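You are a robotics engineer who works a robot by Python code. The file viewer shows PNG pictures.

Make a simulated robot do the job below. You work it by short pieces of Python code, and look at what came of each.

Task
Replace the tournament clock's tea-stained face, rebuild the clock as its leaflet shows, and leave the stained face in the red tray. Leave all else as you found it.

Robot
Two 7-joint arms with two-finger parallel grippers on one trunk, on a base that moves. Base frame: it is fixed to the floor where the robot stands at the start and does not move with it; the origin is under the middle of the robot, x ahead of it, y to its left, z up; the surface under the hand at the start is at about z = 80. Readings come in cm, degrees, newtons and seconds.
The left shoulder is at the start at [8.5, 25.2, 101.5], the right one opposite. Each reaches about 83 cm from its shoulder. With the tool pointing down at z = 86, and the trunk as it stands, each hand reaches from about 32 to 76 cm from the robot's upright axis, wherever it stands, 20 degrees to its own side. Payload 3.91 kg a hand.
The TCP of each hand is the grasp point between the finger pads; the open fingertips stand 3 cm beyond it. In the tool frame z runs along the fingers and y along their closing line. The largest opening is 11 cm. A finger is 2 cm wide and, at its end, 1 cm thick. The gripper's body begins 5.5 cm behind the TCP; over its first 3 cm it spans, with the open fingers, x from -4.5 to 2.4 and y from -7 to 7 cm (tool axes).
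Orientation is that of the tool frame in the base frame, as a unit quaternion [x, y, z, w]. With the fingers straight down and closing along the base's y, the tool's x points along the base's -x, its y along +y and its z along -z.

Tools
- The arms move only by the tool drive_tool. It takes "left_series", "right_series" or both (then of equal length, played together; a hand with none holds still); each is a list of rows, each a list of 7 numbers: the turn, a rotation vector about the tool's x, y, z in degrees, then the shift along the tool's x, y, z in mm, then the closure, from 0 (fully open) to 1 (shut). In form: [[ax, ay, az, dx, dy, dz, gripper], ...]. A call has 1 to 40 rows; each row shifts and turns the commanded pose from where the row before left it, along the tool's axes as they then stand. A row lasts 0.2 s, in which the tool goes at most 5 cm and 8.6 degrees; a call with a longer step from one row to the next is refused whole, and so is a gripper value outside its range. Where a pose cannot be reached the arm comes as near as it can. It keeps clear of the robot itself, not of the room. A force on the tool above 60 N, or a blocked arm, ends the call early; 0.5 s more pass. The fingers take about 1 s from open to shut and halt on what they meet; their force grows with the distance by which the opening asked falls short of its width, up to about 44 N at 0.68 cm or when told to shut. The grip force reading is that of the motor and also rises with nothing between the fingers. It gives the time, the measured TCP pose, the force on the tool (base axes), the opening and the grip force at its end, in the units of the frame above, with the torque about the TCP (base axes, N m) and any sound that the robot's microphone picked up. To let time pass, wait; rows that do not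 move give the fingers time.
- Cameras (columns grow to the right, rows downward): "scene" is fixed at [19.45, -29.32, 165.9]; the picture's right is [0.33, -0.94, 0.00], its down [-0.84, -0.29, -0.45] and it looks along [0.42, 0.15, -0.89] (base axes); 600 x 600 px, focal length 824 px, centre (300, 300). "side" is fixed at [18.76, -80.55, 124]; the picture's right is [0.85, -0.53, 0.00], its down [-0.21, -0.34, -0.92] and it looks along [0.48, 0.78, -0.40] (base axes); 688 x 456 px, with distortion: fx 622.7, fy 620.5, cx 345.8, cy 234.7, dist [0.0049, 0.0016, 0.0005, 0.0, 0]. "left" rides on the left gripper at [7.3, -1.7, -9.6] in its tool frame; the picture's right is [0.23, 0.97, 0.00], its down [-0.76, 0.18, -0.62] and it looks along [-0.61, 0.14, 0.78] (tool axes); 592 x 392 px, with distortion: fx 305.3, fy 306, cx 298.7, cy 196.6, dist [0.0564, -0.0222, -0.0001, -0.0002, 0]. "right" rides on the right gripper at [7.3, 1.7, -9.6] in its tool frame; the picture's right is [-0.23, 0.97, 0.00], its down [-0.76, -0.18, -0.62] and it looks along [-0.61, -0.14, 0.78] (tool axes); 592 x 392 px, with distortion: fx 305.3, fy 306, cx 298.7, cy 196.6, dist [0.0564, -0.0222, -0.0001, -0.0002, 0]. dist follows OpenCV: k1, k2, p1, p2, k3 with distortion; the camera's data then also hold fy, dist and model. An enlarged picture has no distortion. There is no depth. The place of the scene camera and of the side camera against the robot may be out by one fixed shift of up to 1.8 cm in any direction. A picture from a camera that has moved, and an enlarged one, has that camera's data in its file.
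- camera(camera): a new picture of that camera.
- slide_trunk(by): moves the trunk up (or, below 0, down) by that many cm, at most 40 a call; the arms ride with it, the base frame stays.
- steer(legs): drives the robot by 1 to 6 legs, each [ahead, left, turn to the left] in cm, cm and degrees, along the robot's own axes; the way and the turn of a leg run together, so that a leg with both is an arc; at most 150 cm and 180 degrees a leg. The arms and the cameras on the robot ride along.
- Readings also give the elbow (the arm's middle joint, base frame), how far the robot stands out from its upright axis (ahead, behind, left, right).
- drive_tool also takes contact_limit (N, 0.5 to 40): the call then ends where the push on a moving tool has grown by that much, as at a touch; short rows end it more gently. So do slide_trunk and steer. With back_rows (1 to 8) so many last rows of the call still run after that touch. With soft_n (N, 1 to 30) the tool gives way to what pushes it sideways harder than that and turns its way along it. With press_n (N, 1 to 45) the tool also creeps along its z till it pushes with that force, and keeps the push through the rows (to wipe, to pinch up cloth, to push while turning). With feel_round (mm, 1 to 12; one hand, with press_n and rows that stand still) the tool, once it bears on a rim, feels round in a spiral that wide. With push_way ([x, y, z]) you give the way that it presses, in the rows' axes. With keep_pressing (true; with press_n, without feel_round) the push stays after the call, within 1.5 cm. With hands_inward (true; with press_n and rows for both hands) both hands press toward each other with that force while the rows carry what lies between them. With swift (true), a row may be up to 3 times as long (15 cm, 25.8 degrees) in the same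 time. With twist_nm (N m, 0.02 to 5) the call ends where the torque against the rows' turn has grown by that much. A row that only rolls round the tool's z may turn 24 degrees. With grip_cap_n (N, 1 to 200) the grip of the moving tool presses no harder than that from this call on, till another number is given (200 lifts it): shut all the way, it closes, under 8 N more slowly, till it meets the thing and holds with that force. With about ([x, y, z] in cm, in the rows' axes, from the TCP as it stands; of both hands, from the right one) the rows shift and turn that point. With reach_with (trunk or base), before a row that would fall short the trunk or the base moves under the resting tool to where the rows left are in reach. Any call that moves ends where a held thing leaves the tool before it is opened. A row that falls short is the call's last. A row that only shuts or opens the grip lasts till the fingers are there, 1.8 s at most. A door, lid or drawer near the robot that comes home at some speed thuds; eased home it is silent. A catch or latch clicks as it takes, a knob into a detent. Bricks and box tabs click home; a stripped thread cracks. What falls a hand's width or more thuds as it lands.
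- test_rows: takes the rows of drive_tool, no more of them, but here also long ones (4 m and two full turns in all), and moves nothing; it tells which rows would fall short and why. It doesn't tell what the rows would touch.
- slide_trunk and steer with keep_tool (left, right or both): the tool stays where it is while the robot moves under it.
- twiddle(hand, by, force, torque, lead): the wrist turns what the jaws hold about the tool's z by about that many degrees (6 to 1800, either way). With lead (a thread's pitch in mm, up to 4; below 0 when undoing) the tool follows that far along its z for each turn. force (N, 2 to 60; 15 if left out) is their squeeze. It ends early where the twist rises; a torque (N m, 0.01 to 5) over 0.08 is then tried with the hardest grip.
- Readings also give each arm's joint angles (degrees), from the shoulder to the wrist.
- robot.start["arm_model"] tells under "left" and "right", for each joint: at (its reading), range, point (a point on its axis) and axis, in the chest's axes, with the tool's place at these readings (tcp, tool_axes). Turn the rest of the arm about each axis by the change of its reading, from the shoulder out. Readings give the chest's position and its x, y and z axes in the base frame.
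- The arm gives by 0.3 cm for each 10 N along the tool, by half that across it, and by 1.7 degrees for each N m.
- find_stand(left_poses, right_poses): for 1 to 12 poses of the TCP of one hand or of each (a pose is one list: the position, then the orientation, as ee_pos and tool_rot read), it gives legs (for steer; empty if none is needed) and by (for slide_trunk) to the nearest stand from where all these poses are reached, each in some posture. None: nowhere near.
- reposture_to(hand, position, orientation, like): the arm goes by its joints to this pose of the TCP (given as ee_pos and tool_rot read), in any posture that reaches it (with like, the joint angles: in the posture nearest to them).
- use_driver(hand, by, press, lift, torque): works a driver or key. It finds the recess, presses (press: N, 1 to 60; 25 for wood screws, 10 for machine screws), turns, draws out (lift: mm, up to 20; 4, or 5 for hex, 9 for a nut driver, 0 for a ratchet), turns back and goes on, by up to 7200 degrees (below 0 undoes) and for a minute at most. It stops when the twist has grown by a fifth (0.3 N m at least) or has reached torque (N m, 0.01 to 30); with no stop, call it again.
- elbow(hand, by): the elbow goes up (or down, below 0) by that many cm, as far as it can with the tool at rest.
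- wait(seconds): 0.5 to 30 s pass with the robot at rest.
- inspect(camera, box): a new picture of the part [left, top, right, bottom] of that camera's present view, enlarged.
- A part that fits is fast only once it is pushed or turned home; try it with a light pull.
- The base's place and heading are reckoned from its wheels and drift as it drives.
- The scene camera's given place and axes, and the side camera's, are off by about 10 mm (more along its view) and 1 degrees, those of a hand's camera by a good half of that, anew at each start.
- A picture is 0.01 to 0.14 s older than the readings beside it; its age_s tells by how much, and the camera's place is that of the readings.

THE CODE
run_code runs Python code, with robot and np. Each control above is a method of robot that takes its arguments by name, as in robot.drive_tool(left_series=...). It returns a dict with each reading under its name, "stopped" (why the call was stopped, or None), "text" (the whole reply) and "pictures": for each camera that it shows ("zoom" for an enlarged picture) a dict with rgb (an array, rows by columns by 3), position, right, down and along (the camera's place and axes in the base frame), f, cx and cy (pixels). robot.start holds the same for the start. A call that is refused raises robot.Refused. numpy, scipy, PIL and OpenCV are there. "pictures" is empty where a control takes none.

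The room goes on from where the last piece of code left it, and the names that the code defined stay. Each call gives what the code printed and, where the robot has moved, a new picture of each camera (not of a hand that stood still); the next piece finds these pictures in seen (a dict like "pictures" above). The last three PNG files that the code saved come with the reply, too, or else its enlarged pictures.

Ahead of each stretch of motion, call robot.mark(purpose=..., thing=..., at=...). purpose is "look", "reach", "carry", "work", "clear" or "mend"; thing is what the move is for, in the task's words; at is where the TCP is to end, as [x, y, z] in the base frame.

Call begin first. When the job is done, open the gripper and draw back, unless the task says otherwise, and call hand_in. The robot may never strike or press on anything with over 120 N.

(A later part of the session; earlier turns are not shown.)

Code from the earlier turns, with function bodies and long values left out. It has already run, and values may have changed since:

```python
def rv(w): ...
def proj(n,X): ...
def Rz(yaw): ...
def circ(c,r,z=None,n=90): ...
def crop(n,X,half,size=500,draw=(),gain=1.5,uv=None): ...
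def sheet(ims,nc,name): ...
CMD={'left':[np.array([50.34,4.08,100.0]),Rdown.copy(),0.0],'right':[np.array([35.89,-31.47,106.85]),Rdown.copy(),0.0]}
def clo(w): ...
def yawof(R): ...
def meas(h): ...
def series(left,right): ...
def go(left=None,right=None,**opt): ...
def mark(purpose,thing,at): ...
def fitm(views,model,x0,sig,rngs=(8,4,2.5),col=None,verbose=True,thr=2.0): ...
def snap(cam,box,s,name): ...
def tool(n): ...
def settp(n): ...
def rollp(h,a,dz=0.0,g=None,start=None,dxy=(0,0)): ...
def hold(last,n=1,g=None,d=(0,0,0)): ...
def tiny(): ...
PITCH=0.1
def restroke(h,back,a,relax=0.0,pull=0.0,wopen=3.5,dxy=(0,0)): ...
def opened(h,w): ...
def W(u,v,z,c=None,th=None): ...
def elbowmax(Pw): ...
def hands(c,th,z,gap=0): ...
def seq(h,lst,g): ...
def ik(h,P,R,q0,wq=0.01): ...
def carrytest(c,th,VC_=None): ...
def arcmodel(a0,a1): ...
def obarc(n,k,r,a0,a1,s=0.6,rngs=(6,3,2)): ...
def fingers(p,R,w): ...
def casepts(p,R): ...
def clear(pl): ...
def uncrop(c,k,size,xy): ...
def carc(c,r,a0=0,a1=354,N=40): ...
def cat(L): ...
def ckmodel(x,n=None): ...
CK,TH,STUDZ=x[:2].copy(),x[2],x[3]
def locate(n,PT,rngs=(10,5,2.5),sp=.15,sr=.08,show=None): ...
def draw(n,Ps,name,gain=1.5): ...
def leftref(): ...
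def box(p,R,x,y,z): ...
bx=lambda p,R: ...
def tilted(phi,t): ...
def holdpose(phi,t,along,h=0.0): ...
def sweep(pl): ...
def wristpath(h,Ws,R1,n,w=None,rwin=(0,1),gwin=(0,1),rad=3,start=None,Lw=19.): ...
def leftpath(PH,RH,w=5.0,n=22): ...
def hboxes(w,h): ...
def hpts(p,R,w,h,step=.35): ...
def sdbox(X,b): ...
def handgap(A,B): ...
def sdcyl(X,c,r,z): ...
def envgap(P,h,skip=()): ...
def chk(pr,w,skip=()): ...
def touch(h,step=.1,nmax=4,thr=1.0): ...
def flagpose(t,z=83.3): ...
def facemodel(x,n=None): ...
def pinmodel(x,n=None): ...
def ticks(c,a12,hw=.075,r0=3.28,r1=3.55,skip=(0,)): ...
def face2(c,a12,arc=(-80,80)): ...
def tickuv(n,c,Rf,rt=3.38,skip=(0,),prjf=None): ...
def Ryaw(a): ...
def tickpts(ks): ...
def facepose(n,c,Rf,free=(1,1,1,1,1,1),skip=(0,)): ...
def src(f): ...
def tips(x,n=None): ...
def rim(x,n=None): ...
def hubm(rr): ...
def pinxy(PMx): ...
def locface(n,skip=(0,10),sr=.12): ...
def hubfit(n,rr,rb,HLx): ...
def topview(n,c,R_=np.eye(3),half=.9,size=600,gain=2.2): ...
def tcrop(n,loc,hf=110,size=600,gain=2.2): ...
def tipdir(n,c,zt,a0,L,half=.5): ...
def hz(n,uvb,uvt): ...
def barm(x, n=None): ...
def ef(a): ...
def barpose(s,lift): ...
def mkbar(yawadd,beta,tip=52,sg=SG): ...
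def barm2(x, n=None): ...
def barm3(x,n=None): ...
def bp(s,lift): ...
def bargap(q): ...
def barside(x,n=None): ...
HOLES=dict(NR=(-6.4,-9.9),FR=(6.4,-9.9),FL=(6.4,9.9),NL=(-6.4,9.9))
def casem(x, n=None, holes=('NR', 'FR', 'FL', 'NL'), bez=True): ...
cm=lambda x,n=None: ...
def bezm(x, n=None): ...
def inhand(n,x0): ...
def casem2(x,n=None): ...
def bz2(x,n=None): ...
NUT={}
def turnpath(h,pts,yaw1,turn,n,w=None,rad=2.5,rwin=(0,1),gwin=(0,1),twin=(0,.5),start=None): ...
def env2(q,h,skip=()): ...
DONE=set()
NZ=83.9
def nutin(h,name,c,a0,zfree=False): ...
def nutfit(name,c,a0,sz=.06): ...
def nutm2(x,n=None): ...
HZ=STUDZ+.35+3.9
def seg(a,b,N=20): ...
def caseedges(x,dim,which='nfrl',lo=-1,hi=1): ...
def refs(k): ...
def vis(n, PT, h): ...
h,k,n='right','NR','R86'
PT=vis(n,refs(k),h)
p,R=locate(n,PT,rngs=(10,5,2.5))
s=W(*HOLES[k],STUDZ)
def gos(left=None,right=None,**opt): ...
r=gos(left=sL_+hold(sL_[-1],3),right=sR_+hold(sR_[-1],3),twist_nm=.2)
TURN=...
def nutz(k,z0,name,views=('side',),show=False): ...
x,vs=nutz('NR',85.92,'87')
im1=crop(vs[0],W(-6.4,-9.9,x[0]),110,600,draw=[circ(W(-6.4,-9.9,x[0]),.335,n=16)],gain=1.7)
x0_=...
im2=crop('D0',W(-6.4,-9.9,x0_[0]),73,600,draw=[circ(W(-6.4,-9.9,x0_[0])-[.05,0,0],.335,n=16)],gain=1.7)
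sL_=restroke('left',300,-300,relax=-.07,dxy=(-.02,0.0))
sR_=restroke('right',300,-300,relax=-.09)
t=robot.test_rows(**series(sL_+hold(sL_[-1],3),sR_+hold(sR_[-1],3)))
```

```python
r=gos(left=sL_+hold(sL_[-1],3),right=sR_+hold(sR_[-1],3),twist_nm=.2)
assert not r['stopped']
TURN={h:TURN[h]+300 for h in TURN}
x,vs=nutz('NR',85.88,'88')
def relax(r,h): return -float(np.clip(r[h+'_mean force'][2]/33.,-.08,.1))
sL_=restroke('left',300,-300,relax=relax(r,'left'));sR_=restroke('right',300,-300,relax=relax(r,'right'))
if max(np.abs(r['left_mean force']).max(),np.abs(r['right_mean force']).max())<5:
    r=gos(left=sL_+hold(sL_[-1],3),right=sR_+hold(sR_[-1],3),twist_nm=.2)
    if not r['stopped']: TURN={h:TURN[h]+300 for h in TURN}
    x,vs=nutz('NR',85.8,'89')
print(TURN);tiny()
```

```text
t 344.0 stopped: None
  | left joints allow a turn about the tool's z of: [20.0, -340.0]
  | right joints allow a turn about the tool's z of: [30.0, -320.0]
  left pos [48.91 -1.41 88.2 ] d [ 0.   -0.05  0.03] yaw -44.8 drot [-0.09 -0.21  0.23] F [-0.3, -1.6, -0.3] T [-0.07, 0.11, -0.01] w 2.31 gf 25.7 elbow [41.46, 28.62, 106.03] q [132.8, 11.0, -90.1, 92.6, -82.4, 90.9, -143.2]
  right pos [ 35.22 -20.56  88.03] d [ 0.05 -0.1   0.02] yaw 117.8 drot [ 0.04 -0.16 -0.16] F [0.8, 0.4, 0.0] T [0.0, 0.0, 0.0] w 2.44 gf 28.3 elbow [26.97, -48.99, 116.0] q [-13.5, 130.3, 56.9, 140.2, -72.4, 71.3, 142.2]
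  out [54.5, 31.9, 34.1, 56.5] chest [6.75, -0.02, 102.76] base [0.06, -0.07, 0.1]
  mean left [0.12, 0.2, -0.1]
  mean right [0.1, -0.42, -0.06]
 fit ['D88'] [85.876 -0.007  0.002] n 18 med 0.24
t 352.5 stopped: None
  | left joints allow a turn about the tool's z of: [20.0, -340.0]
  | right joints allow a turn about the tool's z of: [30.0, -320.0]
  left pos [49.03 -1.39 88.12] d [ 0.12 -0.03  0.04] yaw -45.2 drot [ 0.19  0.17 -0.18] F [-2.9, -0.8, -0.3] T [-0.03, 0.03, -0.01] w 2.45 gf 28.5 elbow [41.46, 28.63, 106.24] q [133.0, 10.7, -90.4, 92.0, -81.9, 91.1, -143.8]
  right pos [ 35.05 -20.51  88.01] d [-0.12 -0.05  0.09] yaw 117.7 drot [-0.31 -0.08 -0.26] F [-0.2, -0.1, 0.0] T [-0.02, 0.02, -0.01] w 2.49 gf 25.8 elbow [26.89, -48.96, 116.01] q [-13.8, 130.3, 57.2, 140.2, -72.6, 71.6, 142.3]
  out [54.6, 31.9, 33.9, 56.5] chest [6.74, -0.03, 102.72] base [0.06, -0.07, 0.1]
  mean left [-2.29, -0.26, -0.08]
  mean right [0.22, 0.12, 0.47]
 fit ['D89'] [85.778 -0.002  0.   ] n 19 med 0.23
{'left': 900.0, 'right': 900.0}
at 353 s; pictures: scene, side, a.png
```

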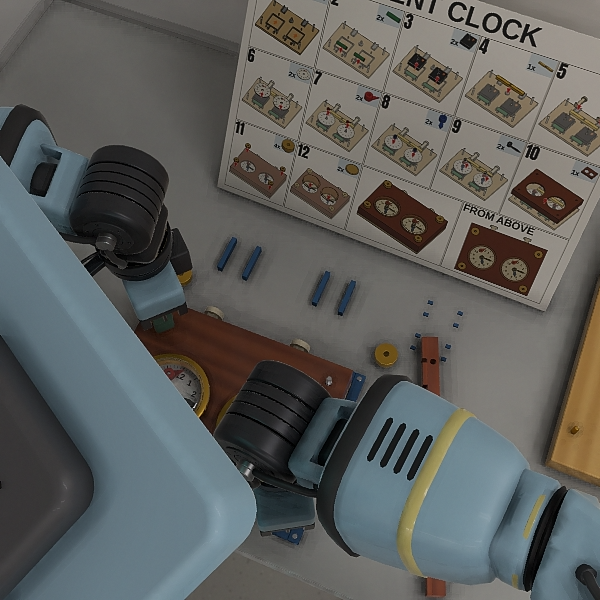

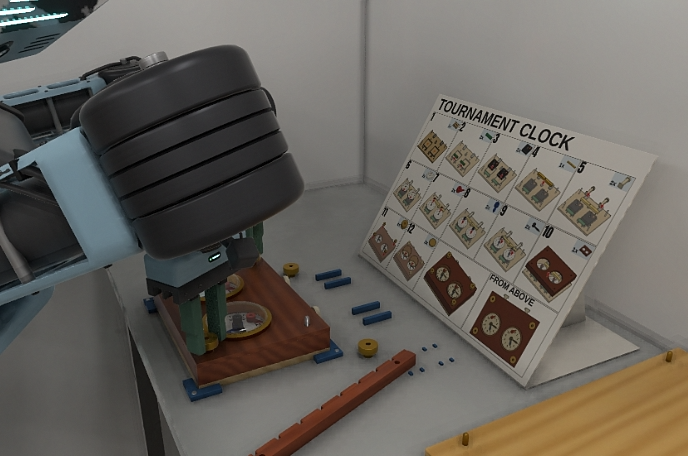

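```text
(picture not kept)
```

```python
sL_=restroke('left',300,-300,relax=relax(r,'left'),dxy=(-.02,0));sR_=restroke('right',300,-300,relax=relax(r,'right'))
r=gos(left=sL_+hold(sL_[-1],3),right=sR_+hold(sR_[-1],3),twist_nm=.2)
if not r['stopped']: TURN={h:TURN[h]+300 for h in TURN}
x,vs=nutz('NR',85.7,'90')
im1=crop(vs[0],W(-6.4,-9.9,x[0]),110,600,draw=[circ(W(-6.4,-9.9,x[0]),.335,n=16)],gain=1.7)
snap('side',[220,225,290,285],6,'D90b');snap('right',[0,290,120,392],6,'R90');settp('R90')
sheet([im1,crop('D90b',W(6.4,9.9,85.5),110,600,gain=1.7),crop('R90',W(6.4,9.9,85.),200,600,gain=2.5)],3,'a.png')
```

```text
t 360.4 stopped: None
  | left joints allow a turn about the tool's z of: [20.0, -340.0]
  | right joints allow a turn about the tool's z of: [30.0, -320.0]
  left pos [48.84 -1.4  88.04] d [-0.05 -0.04  0.04] yaw -45.2 drot [ 0.    0.   -0.18] F [0.5, -0.6, -0.6] T [0.0, 0.02, 0.0] w 2.46 gf 29.7 elbow [41.42, 28.75, 105.99] q [132.5, 11.0, -90.0, 92.4, -82.4, 91.0, -143.6]
  right pos [ 35.05 -20.49  87.96] d [-0.12 -0.03  0.11] yaw 117.9 drot [ 0.04 -0.16 -0.1 ] F [-0.3, -0.1, -0.6] T [0.0, -0.02, -0.07] w 2.33 gf 27.1 elbow [26.92, -49.2, 115.4] q [-14.5, 129.9, 57.9, 140.2, -72.8, 71.9, 142.4]
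  out [54.6, 31.9, 34.1, 56.6] chest [6.76, -0.02, 102.71] base [0.06, -0.07, 0.1]
  mean left [-0.27, -0.31, 0.16]
  mean right [0.05, -0.27, 0.07]
 fit ['D90'] [85.71  -0.005  0.002] n 18 med 0.18
R90 cam-cmd [-0.046  0.012  0.094] [ 0.183 -0.141 -0.155] ee-cmd [-0.123 -0.027  0.106]
at 360 s; pictures: scene, side, a.png
```

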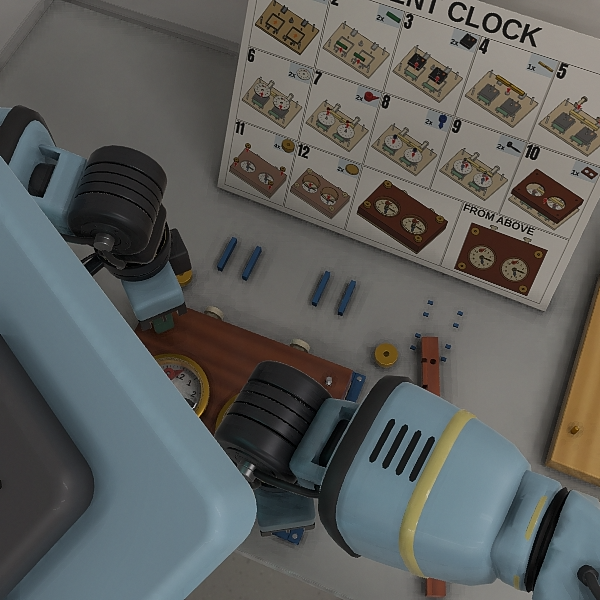

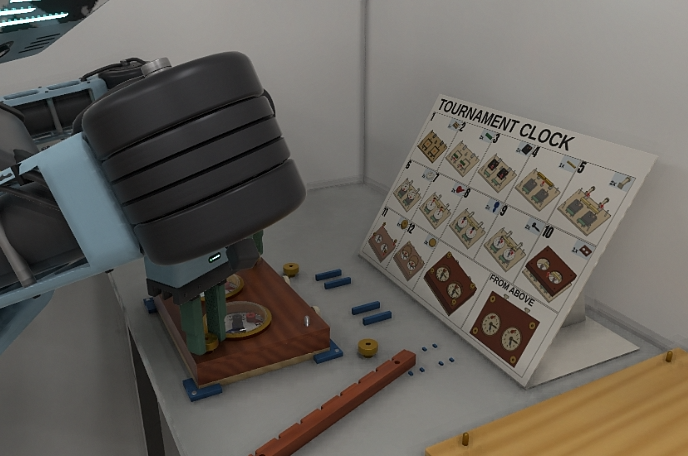

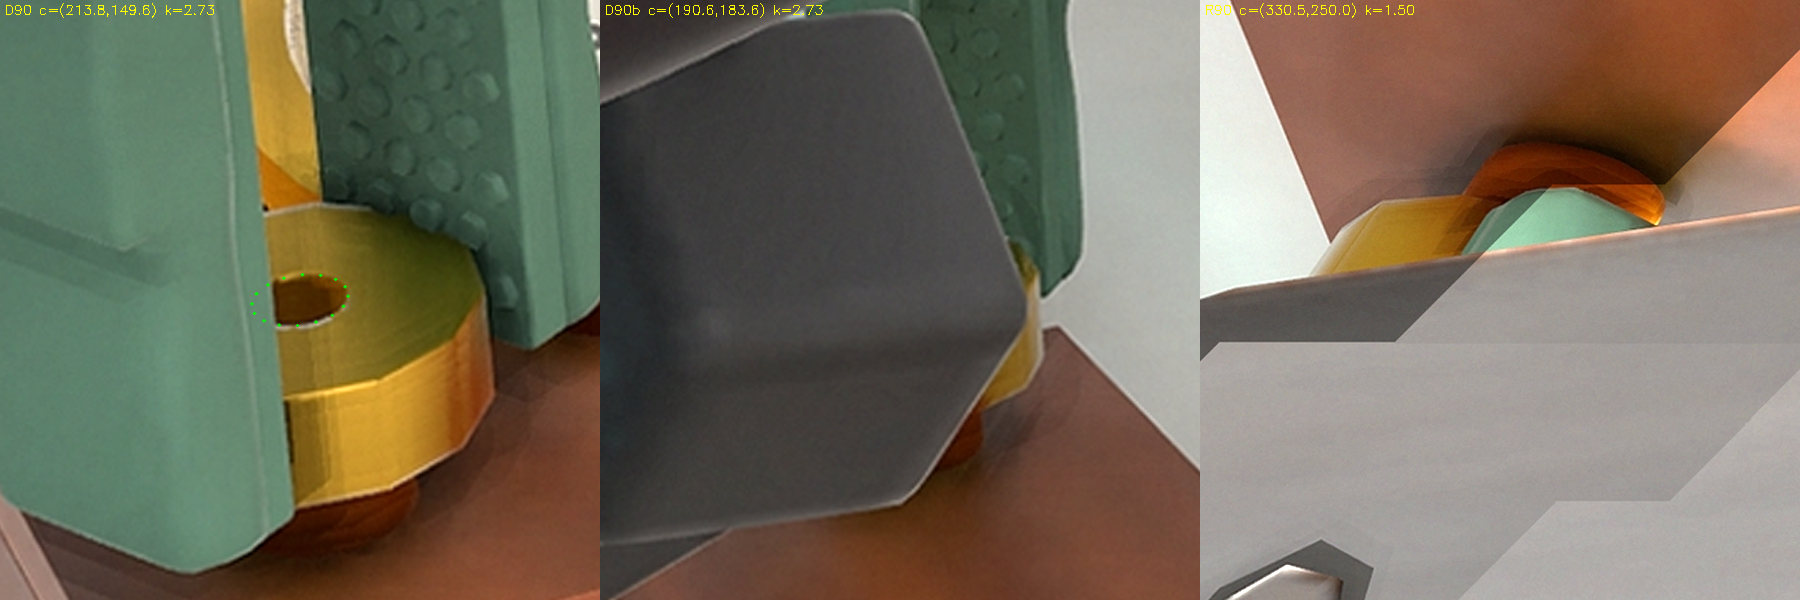

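```python
sL_=restroke('left',300,-170,relax=0);sR_=restroke('right',300,-170,relax=0)
r=gos(left=sL_,right=sR_,twist_nm=.15)
assert not r['stopped']
TURN={h:TURN[h]+170 for h in TURN}
def slow(h,a,step=6.):
    p,R,g=CMD[h];n=int(np.ceil(abs(a)/step))
    return [(p+[0,0,PITCH*a/360*i/n],R@rv([0,0,-a*i/n]),g) for i in range(1,n+1)]
y0={h:yawof(CMD[h][1]) for h in TURN}
sL_=slow('left',-132);sR_=slow('right',-132)
r=gos(left=sL_,right=sR_,twist_nm=.12)
for h in TURN: TURN[h]+=(y0[h]-yawof(meas(h)[1]))%360
print(TURN);print(r['text'][-400:]);tiny()
```

```text
t 367.1 stopped: None
  | left joints allow a turn about the tool's z of: [150.0, -210.0]
  | right joints allow a turn about the tool's z of: [160.0, -190.0]
  left pos [48.95 -1.36 87.88] d [ 0.06  0.   -0.07] yaw 85.2 drot [0.   0.   0.22] F [0.1, -1.7, -0.6] T [0.02, -0.06, 0.02] w 2.32 gf 28.8 elbow [40.98, 28.5, 108.72] q [137.7, 10.6, -96.6, 92.4, -77.6, 85.4, -14.3]
  right pos [ 35.04 -20.5   87.94] d [-0.13 -0.04  0.13] yaw -112.4 drot [ 0.    0.   -0.43] F [-1.3, 3.9, 0.8] T [0.02, 0.01, 0.01] w 2.46 gf 28.8 elbow [28.19, -50.0, 112.13] q [-23.9, 127.2, 68.0, 140.1, -75.2, 78.4, 14.6]
  out [54.7, 31.9, 34.3, 57.2] chest [6.74, 0.0, 102.79] base [0.06, -0.07, 0.1]
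t 370.6 stopped: stopped in row 14 (right hand): the torque grew by the amount asked; the commanded pose is now the measured one
  | left joints allow a turn about the tool's z of: [80.0, -290.0]
  | right joints allow a turn about the tool's z of: [80.0, -270.0]
  | stopped in row 14 (right hand): the torque grew by the amount asked; the commanded pose is now the measured one
  left pos [48.97 -1.41 87.87] d [ 0.08 -0.05 -0.04] yaw 5.3 drot [ 0.01 -0.26 52.27] F [-0.2, -0.6, 0.2] T [0.04, -0.02, 0.0] w 2.32 gf 28.9 elbow [41.53, 28.59, 106.8] q [133.8, 10.8, -92.0, 92.4, -81.4, 89.3, -93.3]
  right pos [ 35.08 -20.49  87.94] d [-0.09 -0.03  0.17] yaw 168.0 drot [ 0.1  -0.06 51.95] F [-0.1, 1.5, -0.7] T [0.02, 0.01, -0.11] w 2.44 gf 28.5 elbow [27.6, -49.43, 113.92] q [-19.1, 128.3, 62.5, 140.2, -74.3, 74.9, 93.3]
  out [53.5, 31.9, 34.1, 57.0] chest [6.7, 0.03, 102.85] base [0.06, -0.07, 0.1]
{'left': 1449.727448590546, 'right': 1450.0479742177995}
nts allow a turn about the tool's z of: [80.0, -270.0]
trunk travel left (down, up): [-27.7, 23.7]
robot x, y, heading: [0.06, -0.07, 0.1]
stands out: [53.5, 31.9, 34.1, 57.0]
chest position: [6.7, 0.03, 102.85]
chest axes: [[0.8213, 0.0, -0.5705], [0.0, 1.0, 0.0], [0.5705, 0.0, 0.8213]]
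stopped in row 14 (right hand): the torque grew by the amount asked; the commanded pose is now the measured one
at 371 s; pictures: scene, right, left, side, a.png
```

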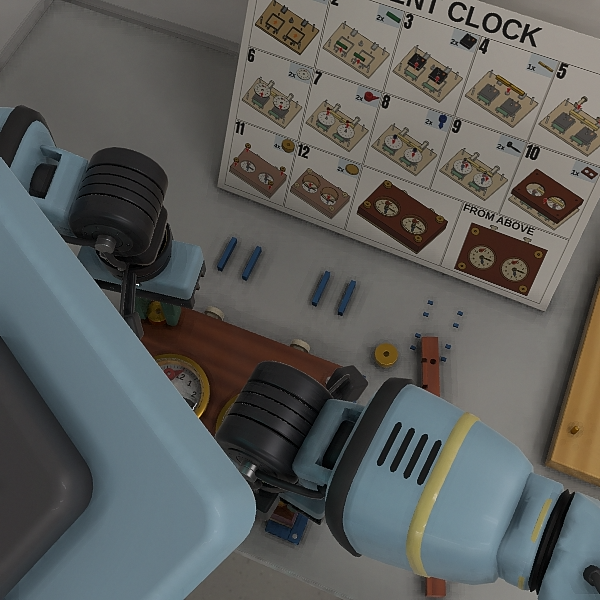

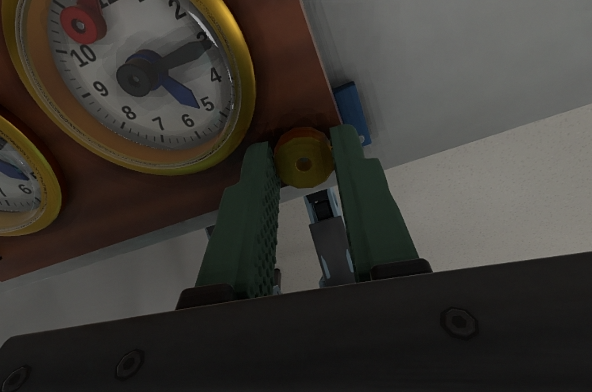

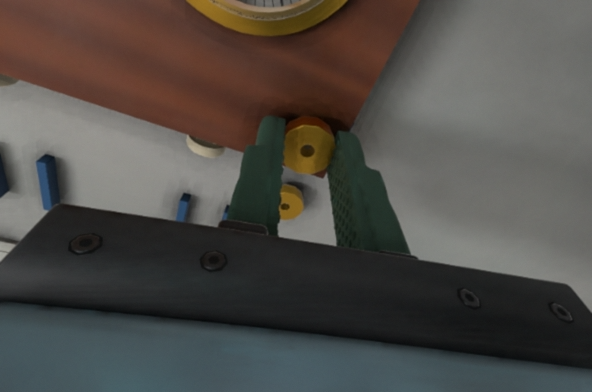

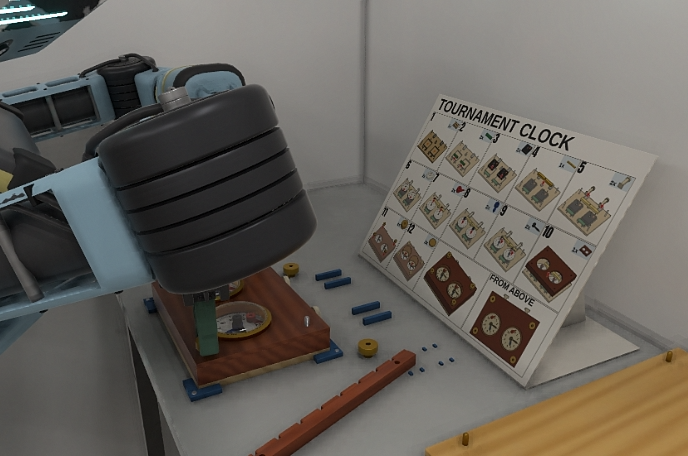

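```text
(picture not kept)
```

```python
def resync(h):
    p,R=meas(h);CMD[h]=[p,R,CMD[h][2]]
resync('left');resync('right')
def gos(left=None,right=None,**opt):
    y0={h:yawof(meas(h)[1]) for h in('left','right')}
    r=go(left,right,**opt)
    if r['stopped']:
        for h,ps in(('left',left),('right',right)):
            if ps: resync(h)
    print('  turned',{h:round((y0[h]-yawof(meas(h)[1])+20)%360-20,1) for h in y0})
    return r
sL_=slow('left',-64,4)
r=gos(left=sL_+hold(sL_[-1],2),twist_nm=.12)
print(r['right_torque']);tiny()
```

```text
t 371.7 stopped: stopped in row 2 (left hand): the torque grew by the amount asked; the commanded pose is now the measured one
  | left joints allow a turn about the tool's z of: [70.0, -290.0]
  | stopped in row 2 (left hand): the torque grew by the amount asked; the commanded pose is now the measured one
  left pos [48.98 -1.41 87.86] d [0.01 0.   0.01] yaw 1.4 drot [-0.35 -0.07 60.1 ] F [0.5, 0.3, 0.3] T [0.01, -0.02, -0.08] w 2.32 gf 29.4 elbow [41.29, 28.44, 106.65] q [133.5, 10.8, -91.7, 92.4, -81.6, 89.6, -97.3]
  out [53.4, 31.9, 34.1, 57.0] chest [6.7, 0.03, 102.85] base [0.06, -0.07, 0.1]
  turned {'left': 3.9, 'right': -0.1}
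[0.09, 0.0, -0.02]
at 372 s; pictures: scene, left, side, a.png
```

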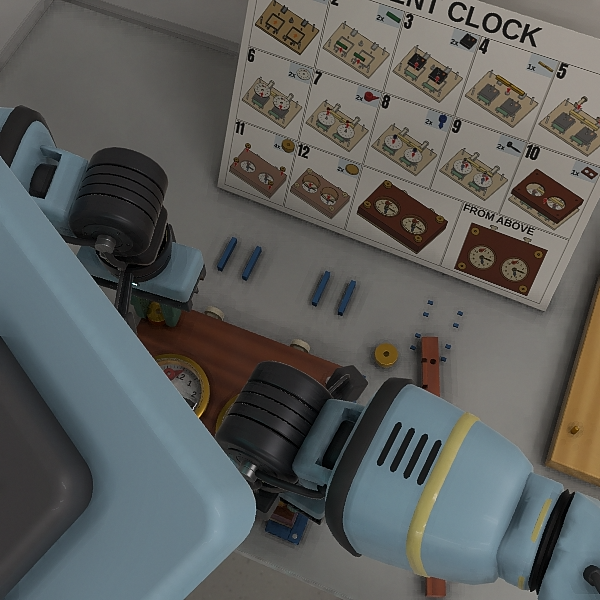

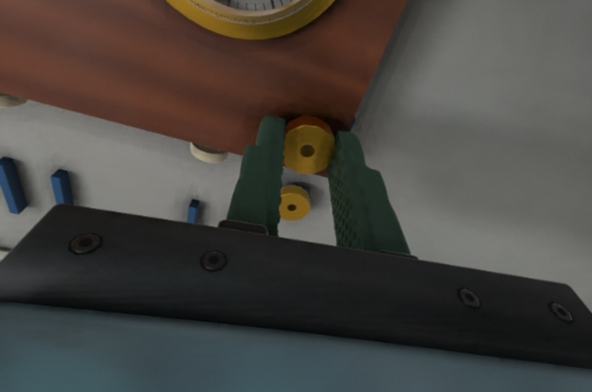

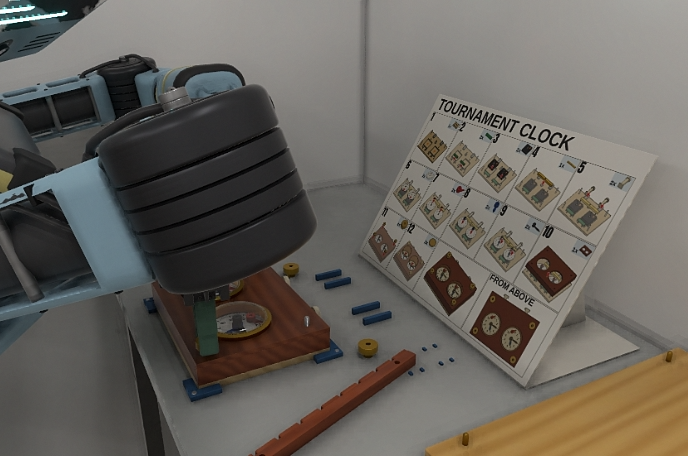

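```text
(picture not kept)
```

```python
for h in('left','right'): snap(h,[260,100,350,200],6,h[0].upper()+'91');settp(h[0].upper()+'91')
sL_=slow('left',-10,1);sR_=slow('right',-10,1)
r=gos(left=sL_+hold(sL_[-1],3),right=sR_+hold(sR_[-1],3),twist_nm=.3)
for h in('left','right'): snap(h,[260,100,350,200],6,h[0].upper()+'92');settp(h[0].upper()+'92')
ims=[]
for n in('L91','L92','R91','R92'):
    p,R=tool(n);ims.append(topview(n,p+R@[0,0,2.25],Rz(yawof(R))@Rz(0).T,half=1.6,size=450,gain=2.2))
sheet(ims,4,'a.png')
```

```text
L91 cam-cmd [-0.002 -0.019  0.032] [ 0.053 -0.087  0.053] ee-cmd [0. 0. 0.]
R91 cam-cmd [-0.146 -0.004 -0.013] [ 0.081 -0.018  0.112] ee-cmd [0. 0. 0.]
t 377.5 stopped: stopped in row 11 (right hand): the torque grew by the amount asked; the commanded pose is now the measured one
  | left joints allow a turn about the tool's z of: [60.0, -300.0]
  | right joints allow a turn about the tool's z of: [70.0, -280.0]
  | stopped in row 11 (right hand): the torque grew by the amount asked; the commanded pose is now the measured one
  left pos [49.   -1.41 87.86] d [0.02 0.   0.  ] yaw -8.3 drot [-0.01  0.11  0.36] F [0.3, -0.6, 0.4] T [0.02, 0.0, 0.03] w 2.32 gf 29.0 elbow [41.41, 28.56, 106.58] q [133.0, 10.9, -91.1, 92.3, -82.0, 90.0, -106.9]
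  right pos [ 35.06 -20.48  87.93] d [-0.02  0.01 -0.01] yaw 158.4 drot [-0.05 -0.24  0.48] F [0.0, 0.1, 0.8] T [-0.06, 0.0, 0.04] w 2.44 gf 28.6 elbow [27.46, -49.52, 114.6] q [-17.9, 128.8, 61.2, 140.4, -74.2, 74.1, 102.8]
  out [53.6, 31.9, 34.1, 56.9] chest [6.7, 0.03, 102.85] base [0.06, -0.07, 0.1]
  turned {'left': 9.6, 'right': 9.6}
L92 cam-cmd [-0.017 -0.041 -0.08 ] [-0.003  0.036 -0.097] ee-cmd [0. 0. 0.]
R92 cam-cmd [-0.038 -0.1   -0.05 ] [-0.036  0.032 -0.002] ee-cmd [0. 0. 0.]
at 378 s; pictures: scene, right, left, side, a.png
```

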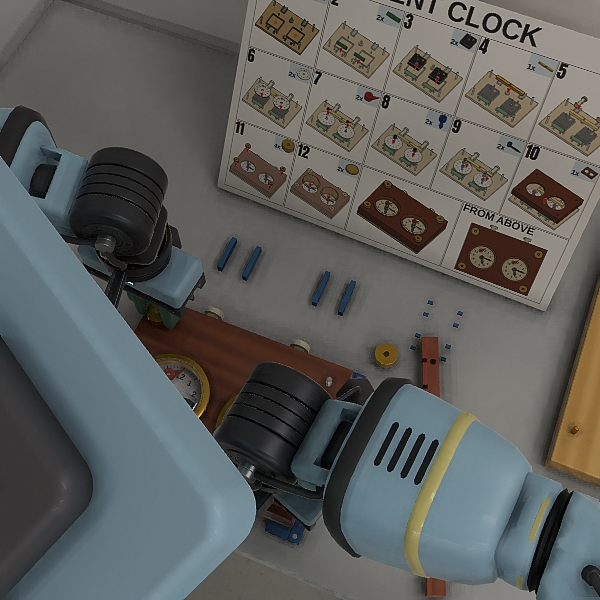

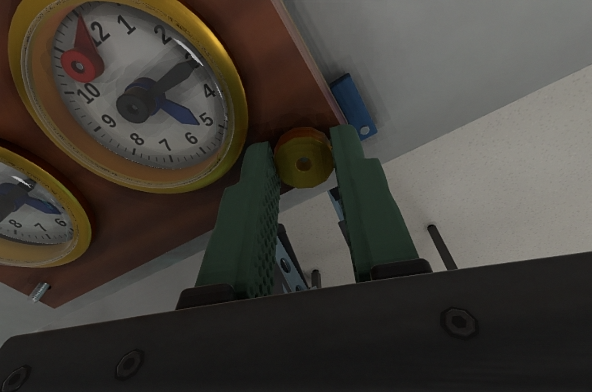

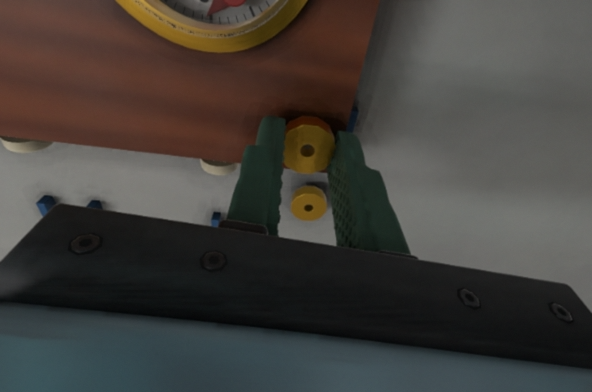

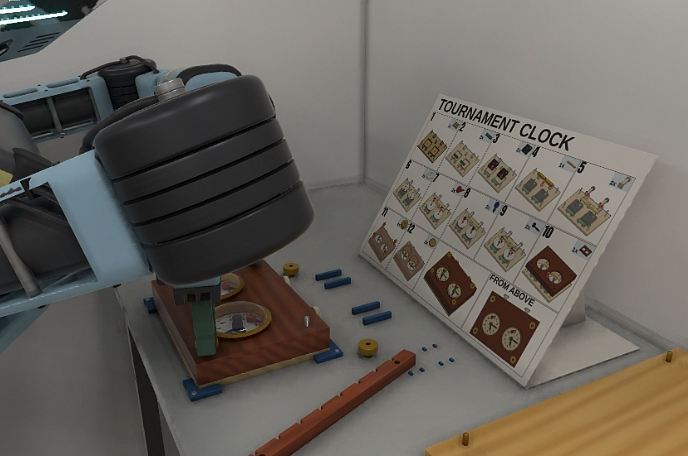

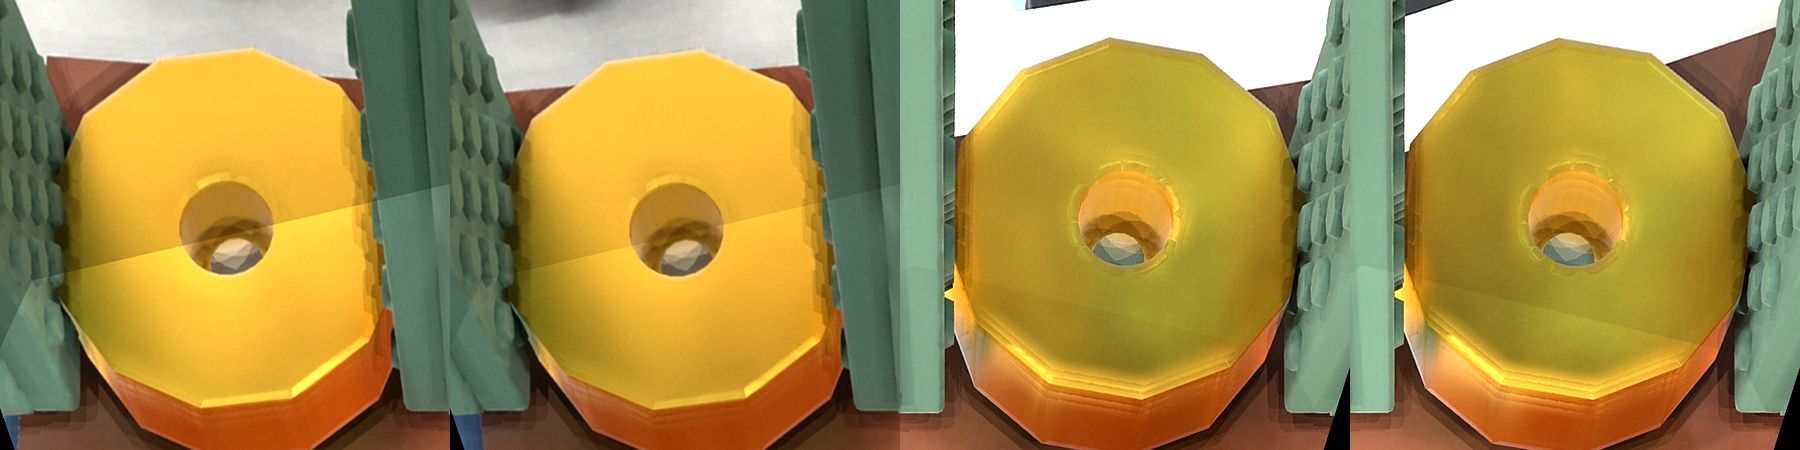

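```python
sL_=slow('left',-7,1)
r=gos(left=sL_+hold(sL_[-1],3),twist_nm=.3)
DONE|={'NR','FL'}
opL=opened('left',3.7);opR=opened('right',3.7)
yl=yawof(CMD['left'][1]);yr=yawof(CMD['right'][1])-360;print(yl,yr)
PL=np.r_[NUT['NL'][:2],NZ]-[.0,.03,0];PR=np.r_[NUT['FR'][:2],NZ]-[-.1,-.06,0.02]
p0=CMD['left'][0];YL=121.7
plL=turnpath('left',[np.r_[p0[:2],90.0],np.r_[PL[:2],90.0],PL],YL,YL-yl,22,rad=[1.5,2.5],rwin=(.1,.95),twin=(0,.3),start=opL[-1])
p0=CMD['right'][0];YR=-56.1
plR=turnpath('right',[np.r_[p0[:2],90.0],np.r_[PR[:2],90.0],PR],YR,YR-yr,22,rad=[1.5,3],rwin=(.1,.95),twin=(0,.3),start=opR[-1])
for a_,b_ in zip(plL,plR): print(np.round(a_[0],1),round(yawof(a_[1])),env2(a_,'left'),round(elbowmax(a_[0])[1],1),np.round(b_[0],1),round(yawof(b_[1])),env2(b_,'right'),handgap(a_,b_)[0])
t=robot.test_rows(**series(opL+plL,opR+plR));print(t['text'])
```

```text
t 380.6 stopped: stopped in row 6 (left hand): the torque grew by the amount asked; the commanded pose is now the measured one
  | left joints allow a turn about the tool's z of: [60.0, -290.0]
  | stopped in row 6 (left hand): the torque grew by the amount asked; the commanded pose is now the measured one
  left pos [48.96 -1.43 87.98] d [-0.04 -0.02  0.12] yaw -13.4 drot [ 0.1  -0.01  1.82] F [0.8, 0.7, 0.4] T [0.19, -0.05, -0.07] w 2.32 gf 28.4 elbow [41.63, 28.57, 106.18] q [132.7, 10.8, -90.8, 92.3, -82.3, 90.3, -112.0]
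  out [53.7, 31.9, 34.0, 56.9] chest [6.71, 0.03, 102.85] base [0.06, -0.07, 0.1]
  turned {'left': 5.2, 'right': -0.1}
-13.439871260758114 -201.5635099846
left max step deg 7.5
right max step deg 8.1
[49.  -1.4 88.1] -13 ('sFL', 0.54) 28.5 [ 35.1 -20.5  88.1] 158 ('glR', 0.25) 11.37
[49.  -1.4 88.3] -13 ('sFL', 0.54) 28.5 [ 35.1 -20.5  88.5] 158 ('sNR', 0.52) 11.37
[49.  -1.4 88.7] -10 ('sFL', 0.54) 28.5 [ 35.2 -20.5  89.2] 162 ('sNR', 0.78) 11.07
[49.1 -1.4 89.1] -2 ('sFL', 0.73) 28.5 [ 35.8 -20.7  89.9] 171 ('sNR', 1.34) 10.17
[49.4 -1.4 89.6] 5 ('sFL', 1.14) 28.4 [ 36.9 -21.   90. ] 179 ('sNR', 1.4) 9.21
[50.  -1.3 89.9] 13 ('sFL', 1.37) 28.3 [ 38.2 -21.4  90. ] -173 ('sNR', 1.59) 8.29
[50.7 -1.2 90. ] 20 ('sFL', 1.39) 28.2 [ 39.7 -21.8  90. ] -165 ('glR', 2.0) 7.3
[51.5 -1.1 90. ] 28 ('sFL', 1.42) 28.0 [ 41.2 -22.2  90. ] -157 ('glR', 2.0) 6.29
[52.4 -1.  90. ] 35 ('sFL', 1.58) 27.8 [ 42.8 -22.7  90. ] -149 ('glR', 2.01) 5.85
[53.3 -0.9 90. ] 43 ('sFL', 1.88) 27.6 [ 44.5 -23.1  90. ] -141 ('glR', 2.43) 6.09
[54.2 -0.8 89.9] 50 ('sFL', 2.11) 27.3 [ 46.3 -23.6  90. ] -133 ('sFR', 2.73) 5.82
[55.  -0.7 89.5] 58 ('sFL', 2.34) 27.1 [ 48.  -24.1  90. ] -125 ('sFR', 2.12) 4.52
[55.5 -0.6 88.8] 65 ('case', 2.25) 27.0 [ 49.7 -24.6  90. ] -117 ('sFR', 2.08) 3.93
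[55.8 -0.6 88. ] 73 ('case', 1.81) 26.9 [ 51.3 -25.   90. ] -109 ('sFR', 2.7) 4.11
[55.8 -0.6 87.1] 80 ('case', 1.6) 27.0 [ 52.8 -25.5  89.7] -101 ('case', 2.83) 4.45
[55.8 -0.6 86.4] 88 ('case', 1.67) 27.0 [ 53.8 -25.7  88.6] -92 ('case', 2.39) 4.63
[55.8 -0.6 85.7] 95 ('nNL', 1.12) 27.0 [ 54.1 -25.8  87.3] -84 ('case', 2.23) 4.39
[55.8 -0.6 85.1] 103 ('nNL', 0.67) 27.0 [ 54.1 -25.8  86.2] -76 ('nFR', 1.53) 5.25
[55.8 -0.6 84.6] 110 ('nNL', 0.55) 27.1 [ 54.1 -25.8  85.2] -68 ('nFR', 0.68) 7.44
[55.8 -0.6 84.2] 118 ('nNL', 0.54) 27.1 [ 54.1 -25.8  84.5] -60 ('nFR', 0.44) 7.62
[55.8 -0.6 84. ] 122 ('nNL', 0.54) 27.1 [ 54.1 -25.8  84. ] -56 ('nFR', 0.44) 8.0
[55.8 -0.6 83.9] 122 ('nNL', 0.54) 27.1 [ 54.1 -25.8  83.9] -56 ('nFR', 0.44) 8.01
every row is in reach
at 381 s; pictures: scene, left, side
```

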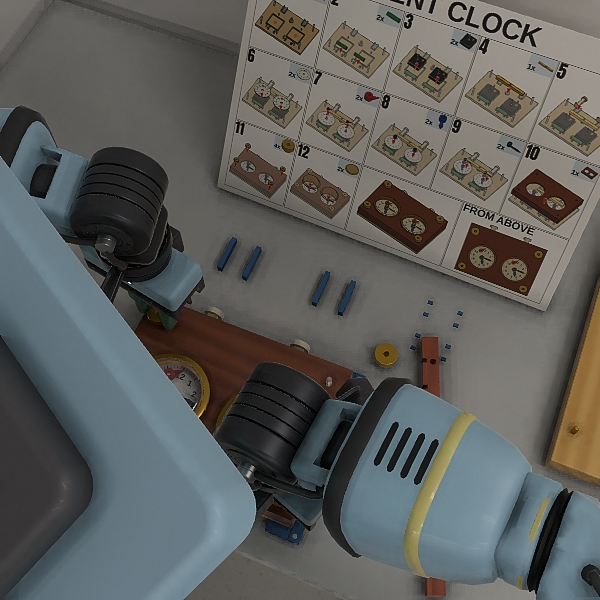

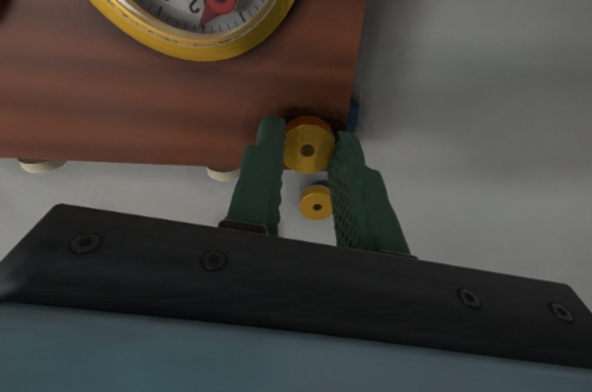

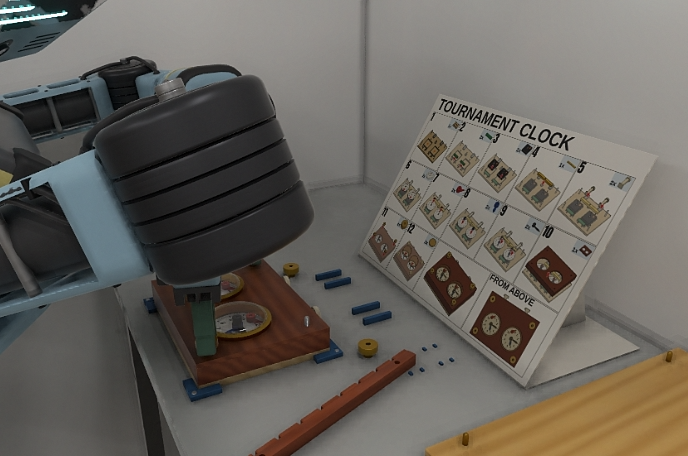

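```python
mark('clear','brass nuts',opR[-1][0])
r=go(left=opL,right=opR)
mark('reach','brass nuts',PR)
r=go(left=plL+hold(plL[-1],2),right=plR+hold(plR[-1],2))
snap('left',[230,70,380,220],5,'L93');settp('L93');snap('right',[230,70,380,220],5,'R93');settp('R93')
xL,relL,daL=nutfit('L93',np.r_[NUT['NL'][:2],81.62],NUT['NL'][3],sz=.02);xR,relR,daR=nutfit('R93',np.r_[NUT['FR'][:2],81.62],NUT['FR'][3],sz=.02)
snap('scene',[120,220,420,560],5,'S93');snap('side',[130,230,340,400],6,'D93')
for k in('NR','FL'):
    fitm(['S93'],lambda x,n=None:carc(np.r_[x,85.643],.335,N=24),W(*HOLES[k],0)[:2],[.3,.3],rngs=(5,3,2));print(W(*HOLES[k],0))
sheet([crop('L93',xL[:3],260,500,draw=[nutm2(xL)[0]],gain=1.5),crop('R93',xR[:3],260,500,draw=[nutm2(xR)[0]],gain=1.7)],2,'a.png')
```

```text
t 381.2 stopped: None
  | left joints allow a turn about the tool's z of: [60.0, -290.0]
  | right joints allow a turn about the tool's z of: [70.0, -280.0]
  left pos [48.96 -1.43 87.98] d [0. 0. 0.] yaw -13.4 drot [0. 0. 0.] F [-0.5, -0.1, 0.3] T [0.01, 0.02, -0.01] w 3.72 gf 0.1 elbow [41.63, 28.57, 106.18] q [132.7, 10.8, -90.8, 92.3, -82.3, 90.3, -112.0]
  right pos [ 35.06 -20.48  87.93] d [0. 0. 0.] yaw 158.6 drot [-0.    0.    0.13] F [-0.8, 0.2, 0.2] T [-0.01, 0.01, -0.03] w 3.68 gf 0.0 elbow [27.46, -49.52, 114.6] q [-17.9, 128.8, 61.2, 140.4, -74.2, 74.1, 102.7]
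  out [53.7, 31.9, 34.0, 56.9] chest [6.7, 0.03, 102.85] base [0.06, -0.07, 0.1]
  mean left [-0.02, -0.36, -0.05]
  mean right [0.02, -0.19, -0.18]
t 386.1 stopped: None
  | left joints allow a turn about the tool's z of: [180.0, -180.0]
  | right joints allow a turn about the tool's z of: [250.0, -100.0]
  left pos [55.72 -0.39 83.8 ] d [-0.06  0.18 -0.1 ] yaw 122.0 drot [0.11 0.2  0.3 ] F [0.1, 0.0, -1.1] T [-0.02, 0.04, -0.03] w 3.72 gf 0.1 elbow [41.6, 26.65, 105.77] q [133.3, 7.6, -99.9, 76.8, -79.7, 83.6, 9.8]
  right pos [ 54.13 -25.82  83.78] d [ 0.04  0.   -0.1 ] yaw -56.2 drot [-0.26  0.01 -0.11] F [-0.3, 0.7, 0.5] T [0.03, -0.02, -0.02] w 3.68 gf 0.1 elbow [32.72, -47.41, 107.93] q [-37.9, 133.6, 69.0, 100.3, -79.9, 80.0, -73.0]
  out [63.7, 31.9, 33.6, 55.0] chest [6.79, 0.04, 102.61] base [0.06, -0.07, 0.1]
  mean left [0.38, -0.1, -0.49]
  mean right [0.11, 0.08, 0.38]
L93 cam-cmd [ 0.027  0.107 -0.114] [0.096 0.08  0.281] ee-cmd [-0.061  0.18  -0.1  ]
R93 cam-cmd [-0.048 -0.052 -0.043] [-0.269  0.138 -0.052] ee-cmd [ 0.041  0.002 -0.1  ]
 fit ['L93'] [55.781 -0.54  81.634  1.781] n 83 med 0.77
  L93 in tool [0.074 0.003 2.216] flat off -0.2
 fit ['R93'] [ 53.994 -25.893  81.631   3.729] n 86 med 0.74
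  R93 in tool [ 0.012 -0.128  2.2  ] flat off -0.1
 fit ['S93'] [ 35.019 -20.506] n 24 med 0.05
[ 35.048 -20.507   0.   ]
 fit ['S93'] [48.899 -1.437] n 24 med 0.24
[48.895 -1.425  0.   ]
at 386 s; pictures: scene, right, left, side, a.png
```

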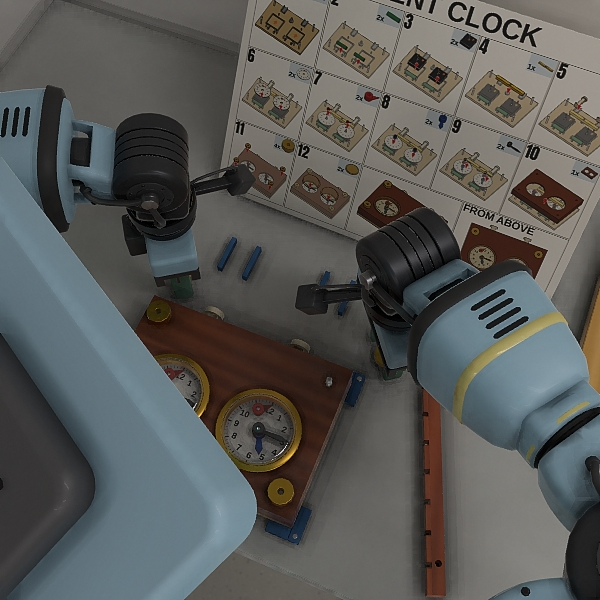

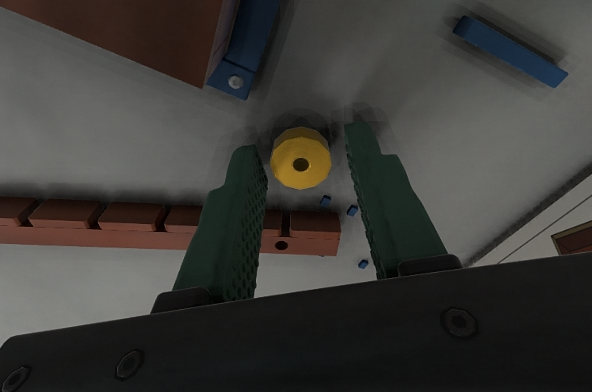

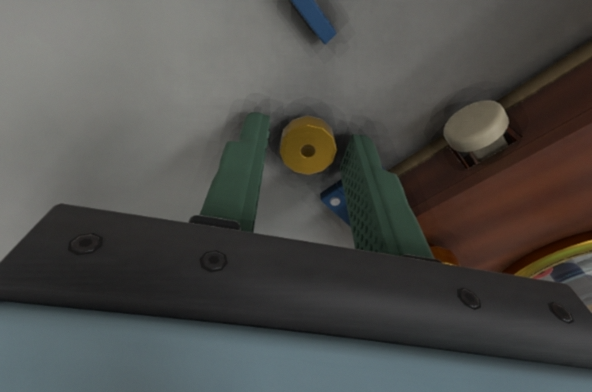

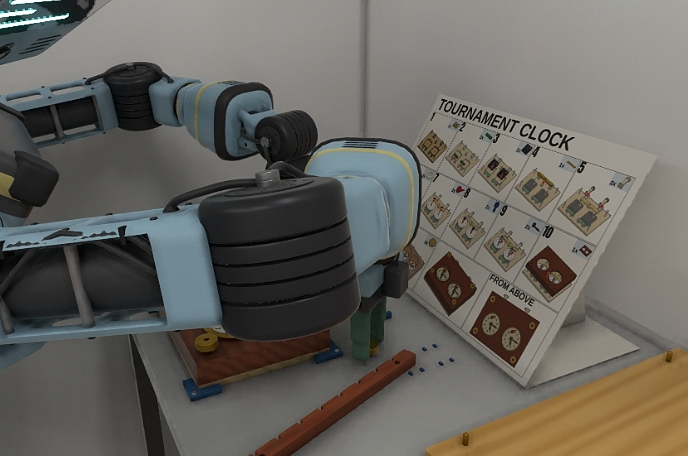

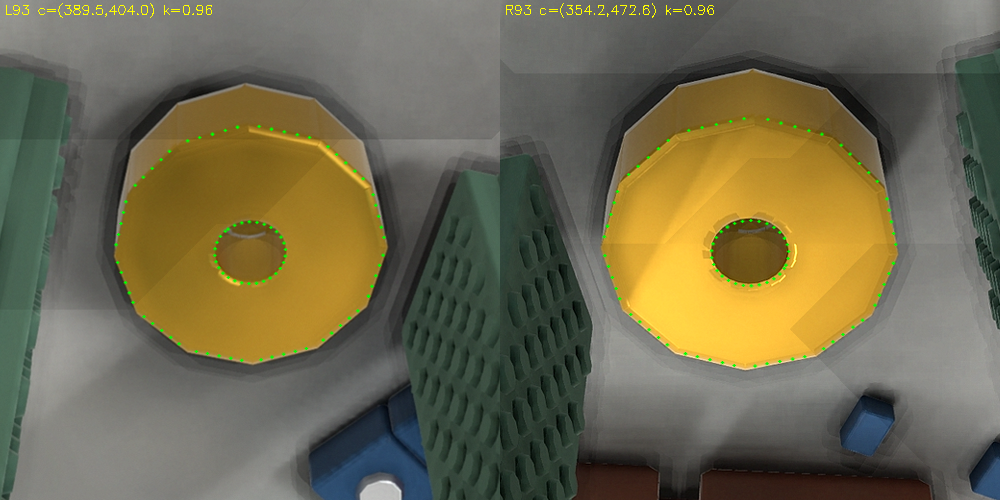

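```python
bL=list(CMD['left']);bR=list(CMD['right'])
dL=bL[1]@np.r_[relL[0]*.55,relL[1],0];dR=bR[1]@np.r_[relR[:2]*[.5,.9],0]
r=go(left=hold(bL,1,d=dL,g=clo(3.2))+hold(bL,2,d=dL,g=1.0),right=hold(bR,1,d=dR,g=clo(3.2))+hold(bR,2,d=dR,g=1.0),grip_cap_n=30)
snap('left',[250,90,370,210],5,'L94');settp('L94');snap('right',[250,90,370,210],5,'R94');settp('R94')
xL,relL,daL=nutfit('L94',xL[:3],xL[3],sz=.02);xR,relR,daR=nutfit('R94',xR[:3],xR[3],sz=.02)
SL=np.r_[W(-6.4,9.9,0)[:2],HZ]-[0,.0,0];SR=np.r_[W(6.4,-9.9,0)[:2],HZ]-[-.08,-.06,0]
p0=CMD['left'][0];plL=turnpath('left',[np.r_[p0[:2],90.8],np.r_[SL[:2],90.8],SL],232,232-YL,19,rad=[3,1.2],rwin=(.12,1))
p0=CMD['right'][0];plR=turnpath('right',[np.r_[p0[:2],90.4],np.r_[SR[:2],90.4],SR],38,38-YR,19,rad=[2.5,.9],rwin=(.12,1))
for a_,b_ in zip(plL,plR): print(np.round(a_[0],1),env2((a_[0],a_[1],clo(2.5)),'left',skip=('nNL',)),round(elbowmax(a_[0])[1],1),np.round(b_[0],1),env2((b_[0],b_[1],clo(2.5)),'right',skip=('nFR',)),handgap(a_,b_)[0])
t=robot.test_rows(**series(plL,plR));print(t['text']);tiny()
```

```text
t 387.2 stopped: None
  | left joints allow a turn about the tool's z of: [180.0, -180.0]
  | right joints allow a turn about the tool's z of: [250.0, -100.0]
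  left pos [55.82 -0.59 83.91] d [0.02 0.02 0.01] yaw 122.0 drot [0.11 0.2  0.3 ] F [0.4, -0.7, -0.1] T [0.02, 0.0, 0.03] w 2.41 gf 28.6 elbow [41.65, 26.64, 105.61] q [133.3, 7.5, -99.8, 76.6, -79.7, 83.7, 9.8]
  right pos [ 54.01 -25.93  83.81] d [ 0.02 -0.05 -0.07] yaw -56.2 drot [-0.26  0.01 -0.11] F [-0.5, 0.6, -0.4] T [0.01, -0.07, 0.0] w 2.39 gf 27.0 elbow [32.64, -47.6, 107.42] q [-37.9, 133.4, 68.9, 100.4, -79.9, 80.0, -73.0]
  out [63.8, 31.9, 33.5, 55.1] chest [6.79, 0.04, 102.6] base [0.06, -0.07, 0.1]
  mean left [-0.07, 0.23, 0.08]
  mean right [0.15, -0.17, -0.16]
L94 cam-cmd [-0.033  0.066 -0.045] [0.121 0.26  0.295] ee-cmd [0.02  0.016 0.01 ]
R94 cam-cmd [-0.03   0.004 -0.033] [-0.236  0.043 -0.033] ee-cmd [ 0.02  -0.048 -0.07 ]
 fit ['L94'] [55.785 -0.549 81.638  1.45 ] n 73 med 0.70
  L94 in tool [-0.045 -0.01   2.267] flat off -0.5
 fit ['R94'] [ 53.962 -25.858  81.653   3.993] n 68 med 0.90
  R94 in tool [0.068 0.002 2.192] flat off 0.2
left max step deg 6.9
right max step deg 5.9
[55.8 -0.6 84.1] ('table', 1.01) 27.0 [ 54.  -25.9  84. ] ('table', 0.89) 8.09
[55.8 -0.6 84.7] ('table', 1.62) 27.0 [ 54.  -25.9  84.3] ('table', 1.21) 8.13
[55.8 -0.6 85.7] ('case', 2.16) 27.0 [ 54.  -25.9  84.8] ('table', 1.71) 8.65
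[55.8 -0.6 86.9] ('case', 2.25) 26.9 [ 54.  -25.9  85.5] ('bar', 2.21) 10.01
[55.8 -0.6 88.4] ('case', 2.77) 26.9 [ 54.  -25.9  86.3] ('bar', 2.48) 10.95
[55.1 -0.6 90. ] ('sFL', 3.15) 27.1 [ 54.  -25.9  87.2] ('bar', 3.05) 11.42
[53.5 -0.6 90.8] ('sFL', 2.55) 27.7 [ 54.  -25.9  88.2] ('bar', 3.85) 11.74
[51.5 -0.6 90.8] ('sFL', 2.15) 28.5 [ 53.8 -25.7  89.2] ('case', 4.17) 12.05
[49.4 -0.6 90.8] ('sFL', 2.15) 29.1 [ 53.3 -25.3  90. ] ('case', 4.11) 12.25
[47.3 -0.7 90.8] ('sFL', 2.15) 29.5 [ 52.4 -24.7  90.4] ('case', 3.82) 12.21
[45.3 -0.7 90.8] ('sFL', 2.55) 29.9 [ 51.6 -24.   90.4] ('case', 3.53) 11.96
[43.3 -0.7 90.8] ('glL', 2.8) 30.1 [ 50.8 -23.4  90.4] ('sFR', 2.79) 11.81
[41.4 -0.7 90.8] ('glL', 2.8) 30.2 [ 50.  -22.8  90.4] ('sFR', 2.36) 11.8
[39.7 -0.7 90.8] ('glL', 2.8) 30.1 [ 49.3 -22.2  90.4] ('sFR', 2.26) 11.8
[38.2 -0.7 90.8] ('sNL', 2.72) 30.1 [ 48.6 -21.7  90.4] ('sFR', 2.27) 11.72
[36.9 -0.7 90.8] ('sNL', 2.67) 29.9 [ 48.1 -21.3  90.2] ('sFR', 2.22) 11.64
[36.2 -0.7 90.2] ('sNL', 2.24) 29.8 [ 47.9 -21.2  89.8] ('sFR', 1.92) 11.78
[36.1 -0.7 89.6] ('sNL', 1.75) 29.8 [ 47.9 -21.1  89.5] ('sFR', 1.66) 11.7
[36.1 -0.7 89.4] ('sNL', 1.58) 29.8 [ 47.9 -21.1  89.4] ('sFR', 1.57) 11.55
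every row is in reach
at 387 s; pictures: scene, right, left, side, a.png
```

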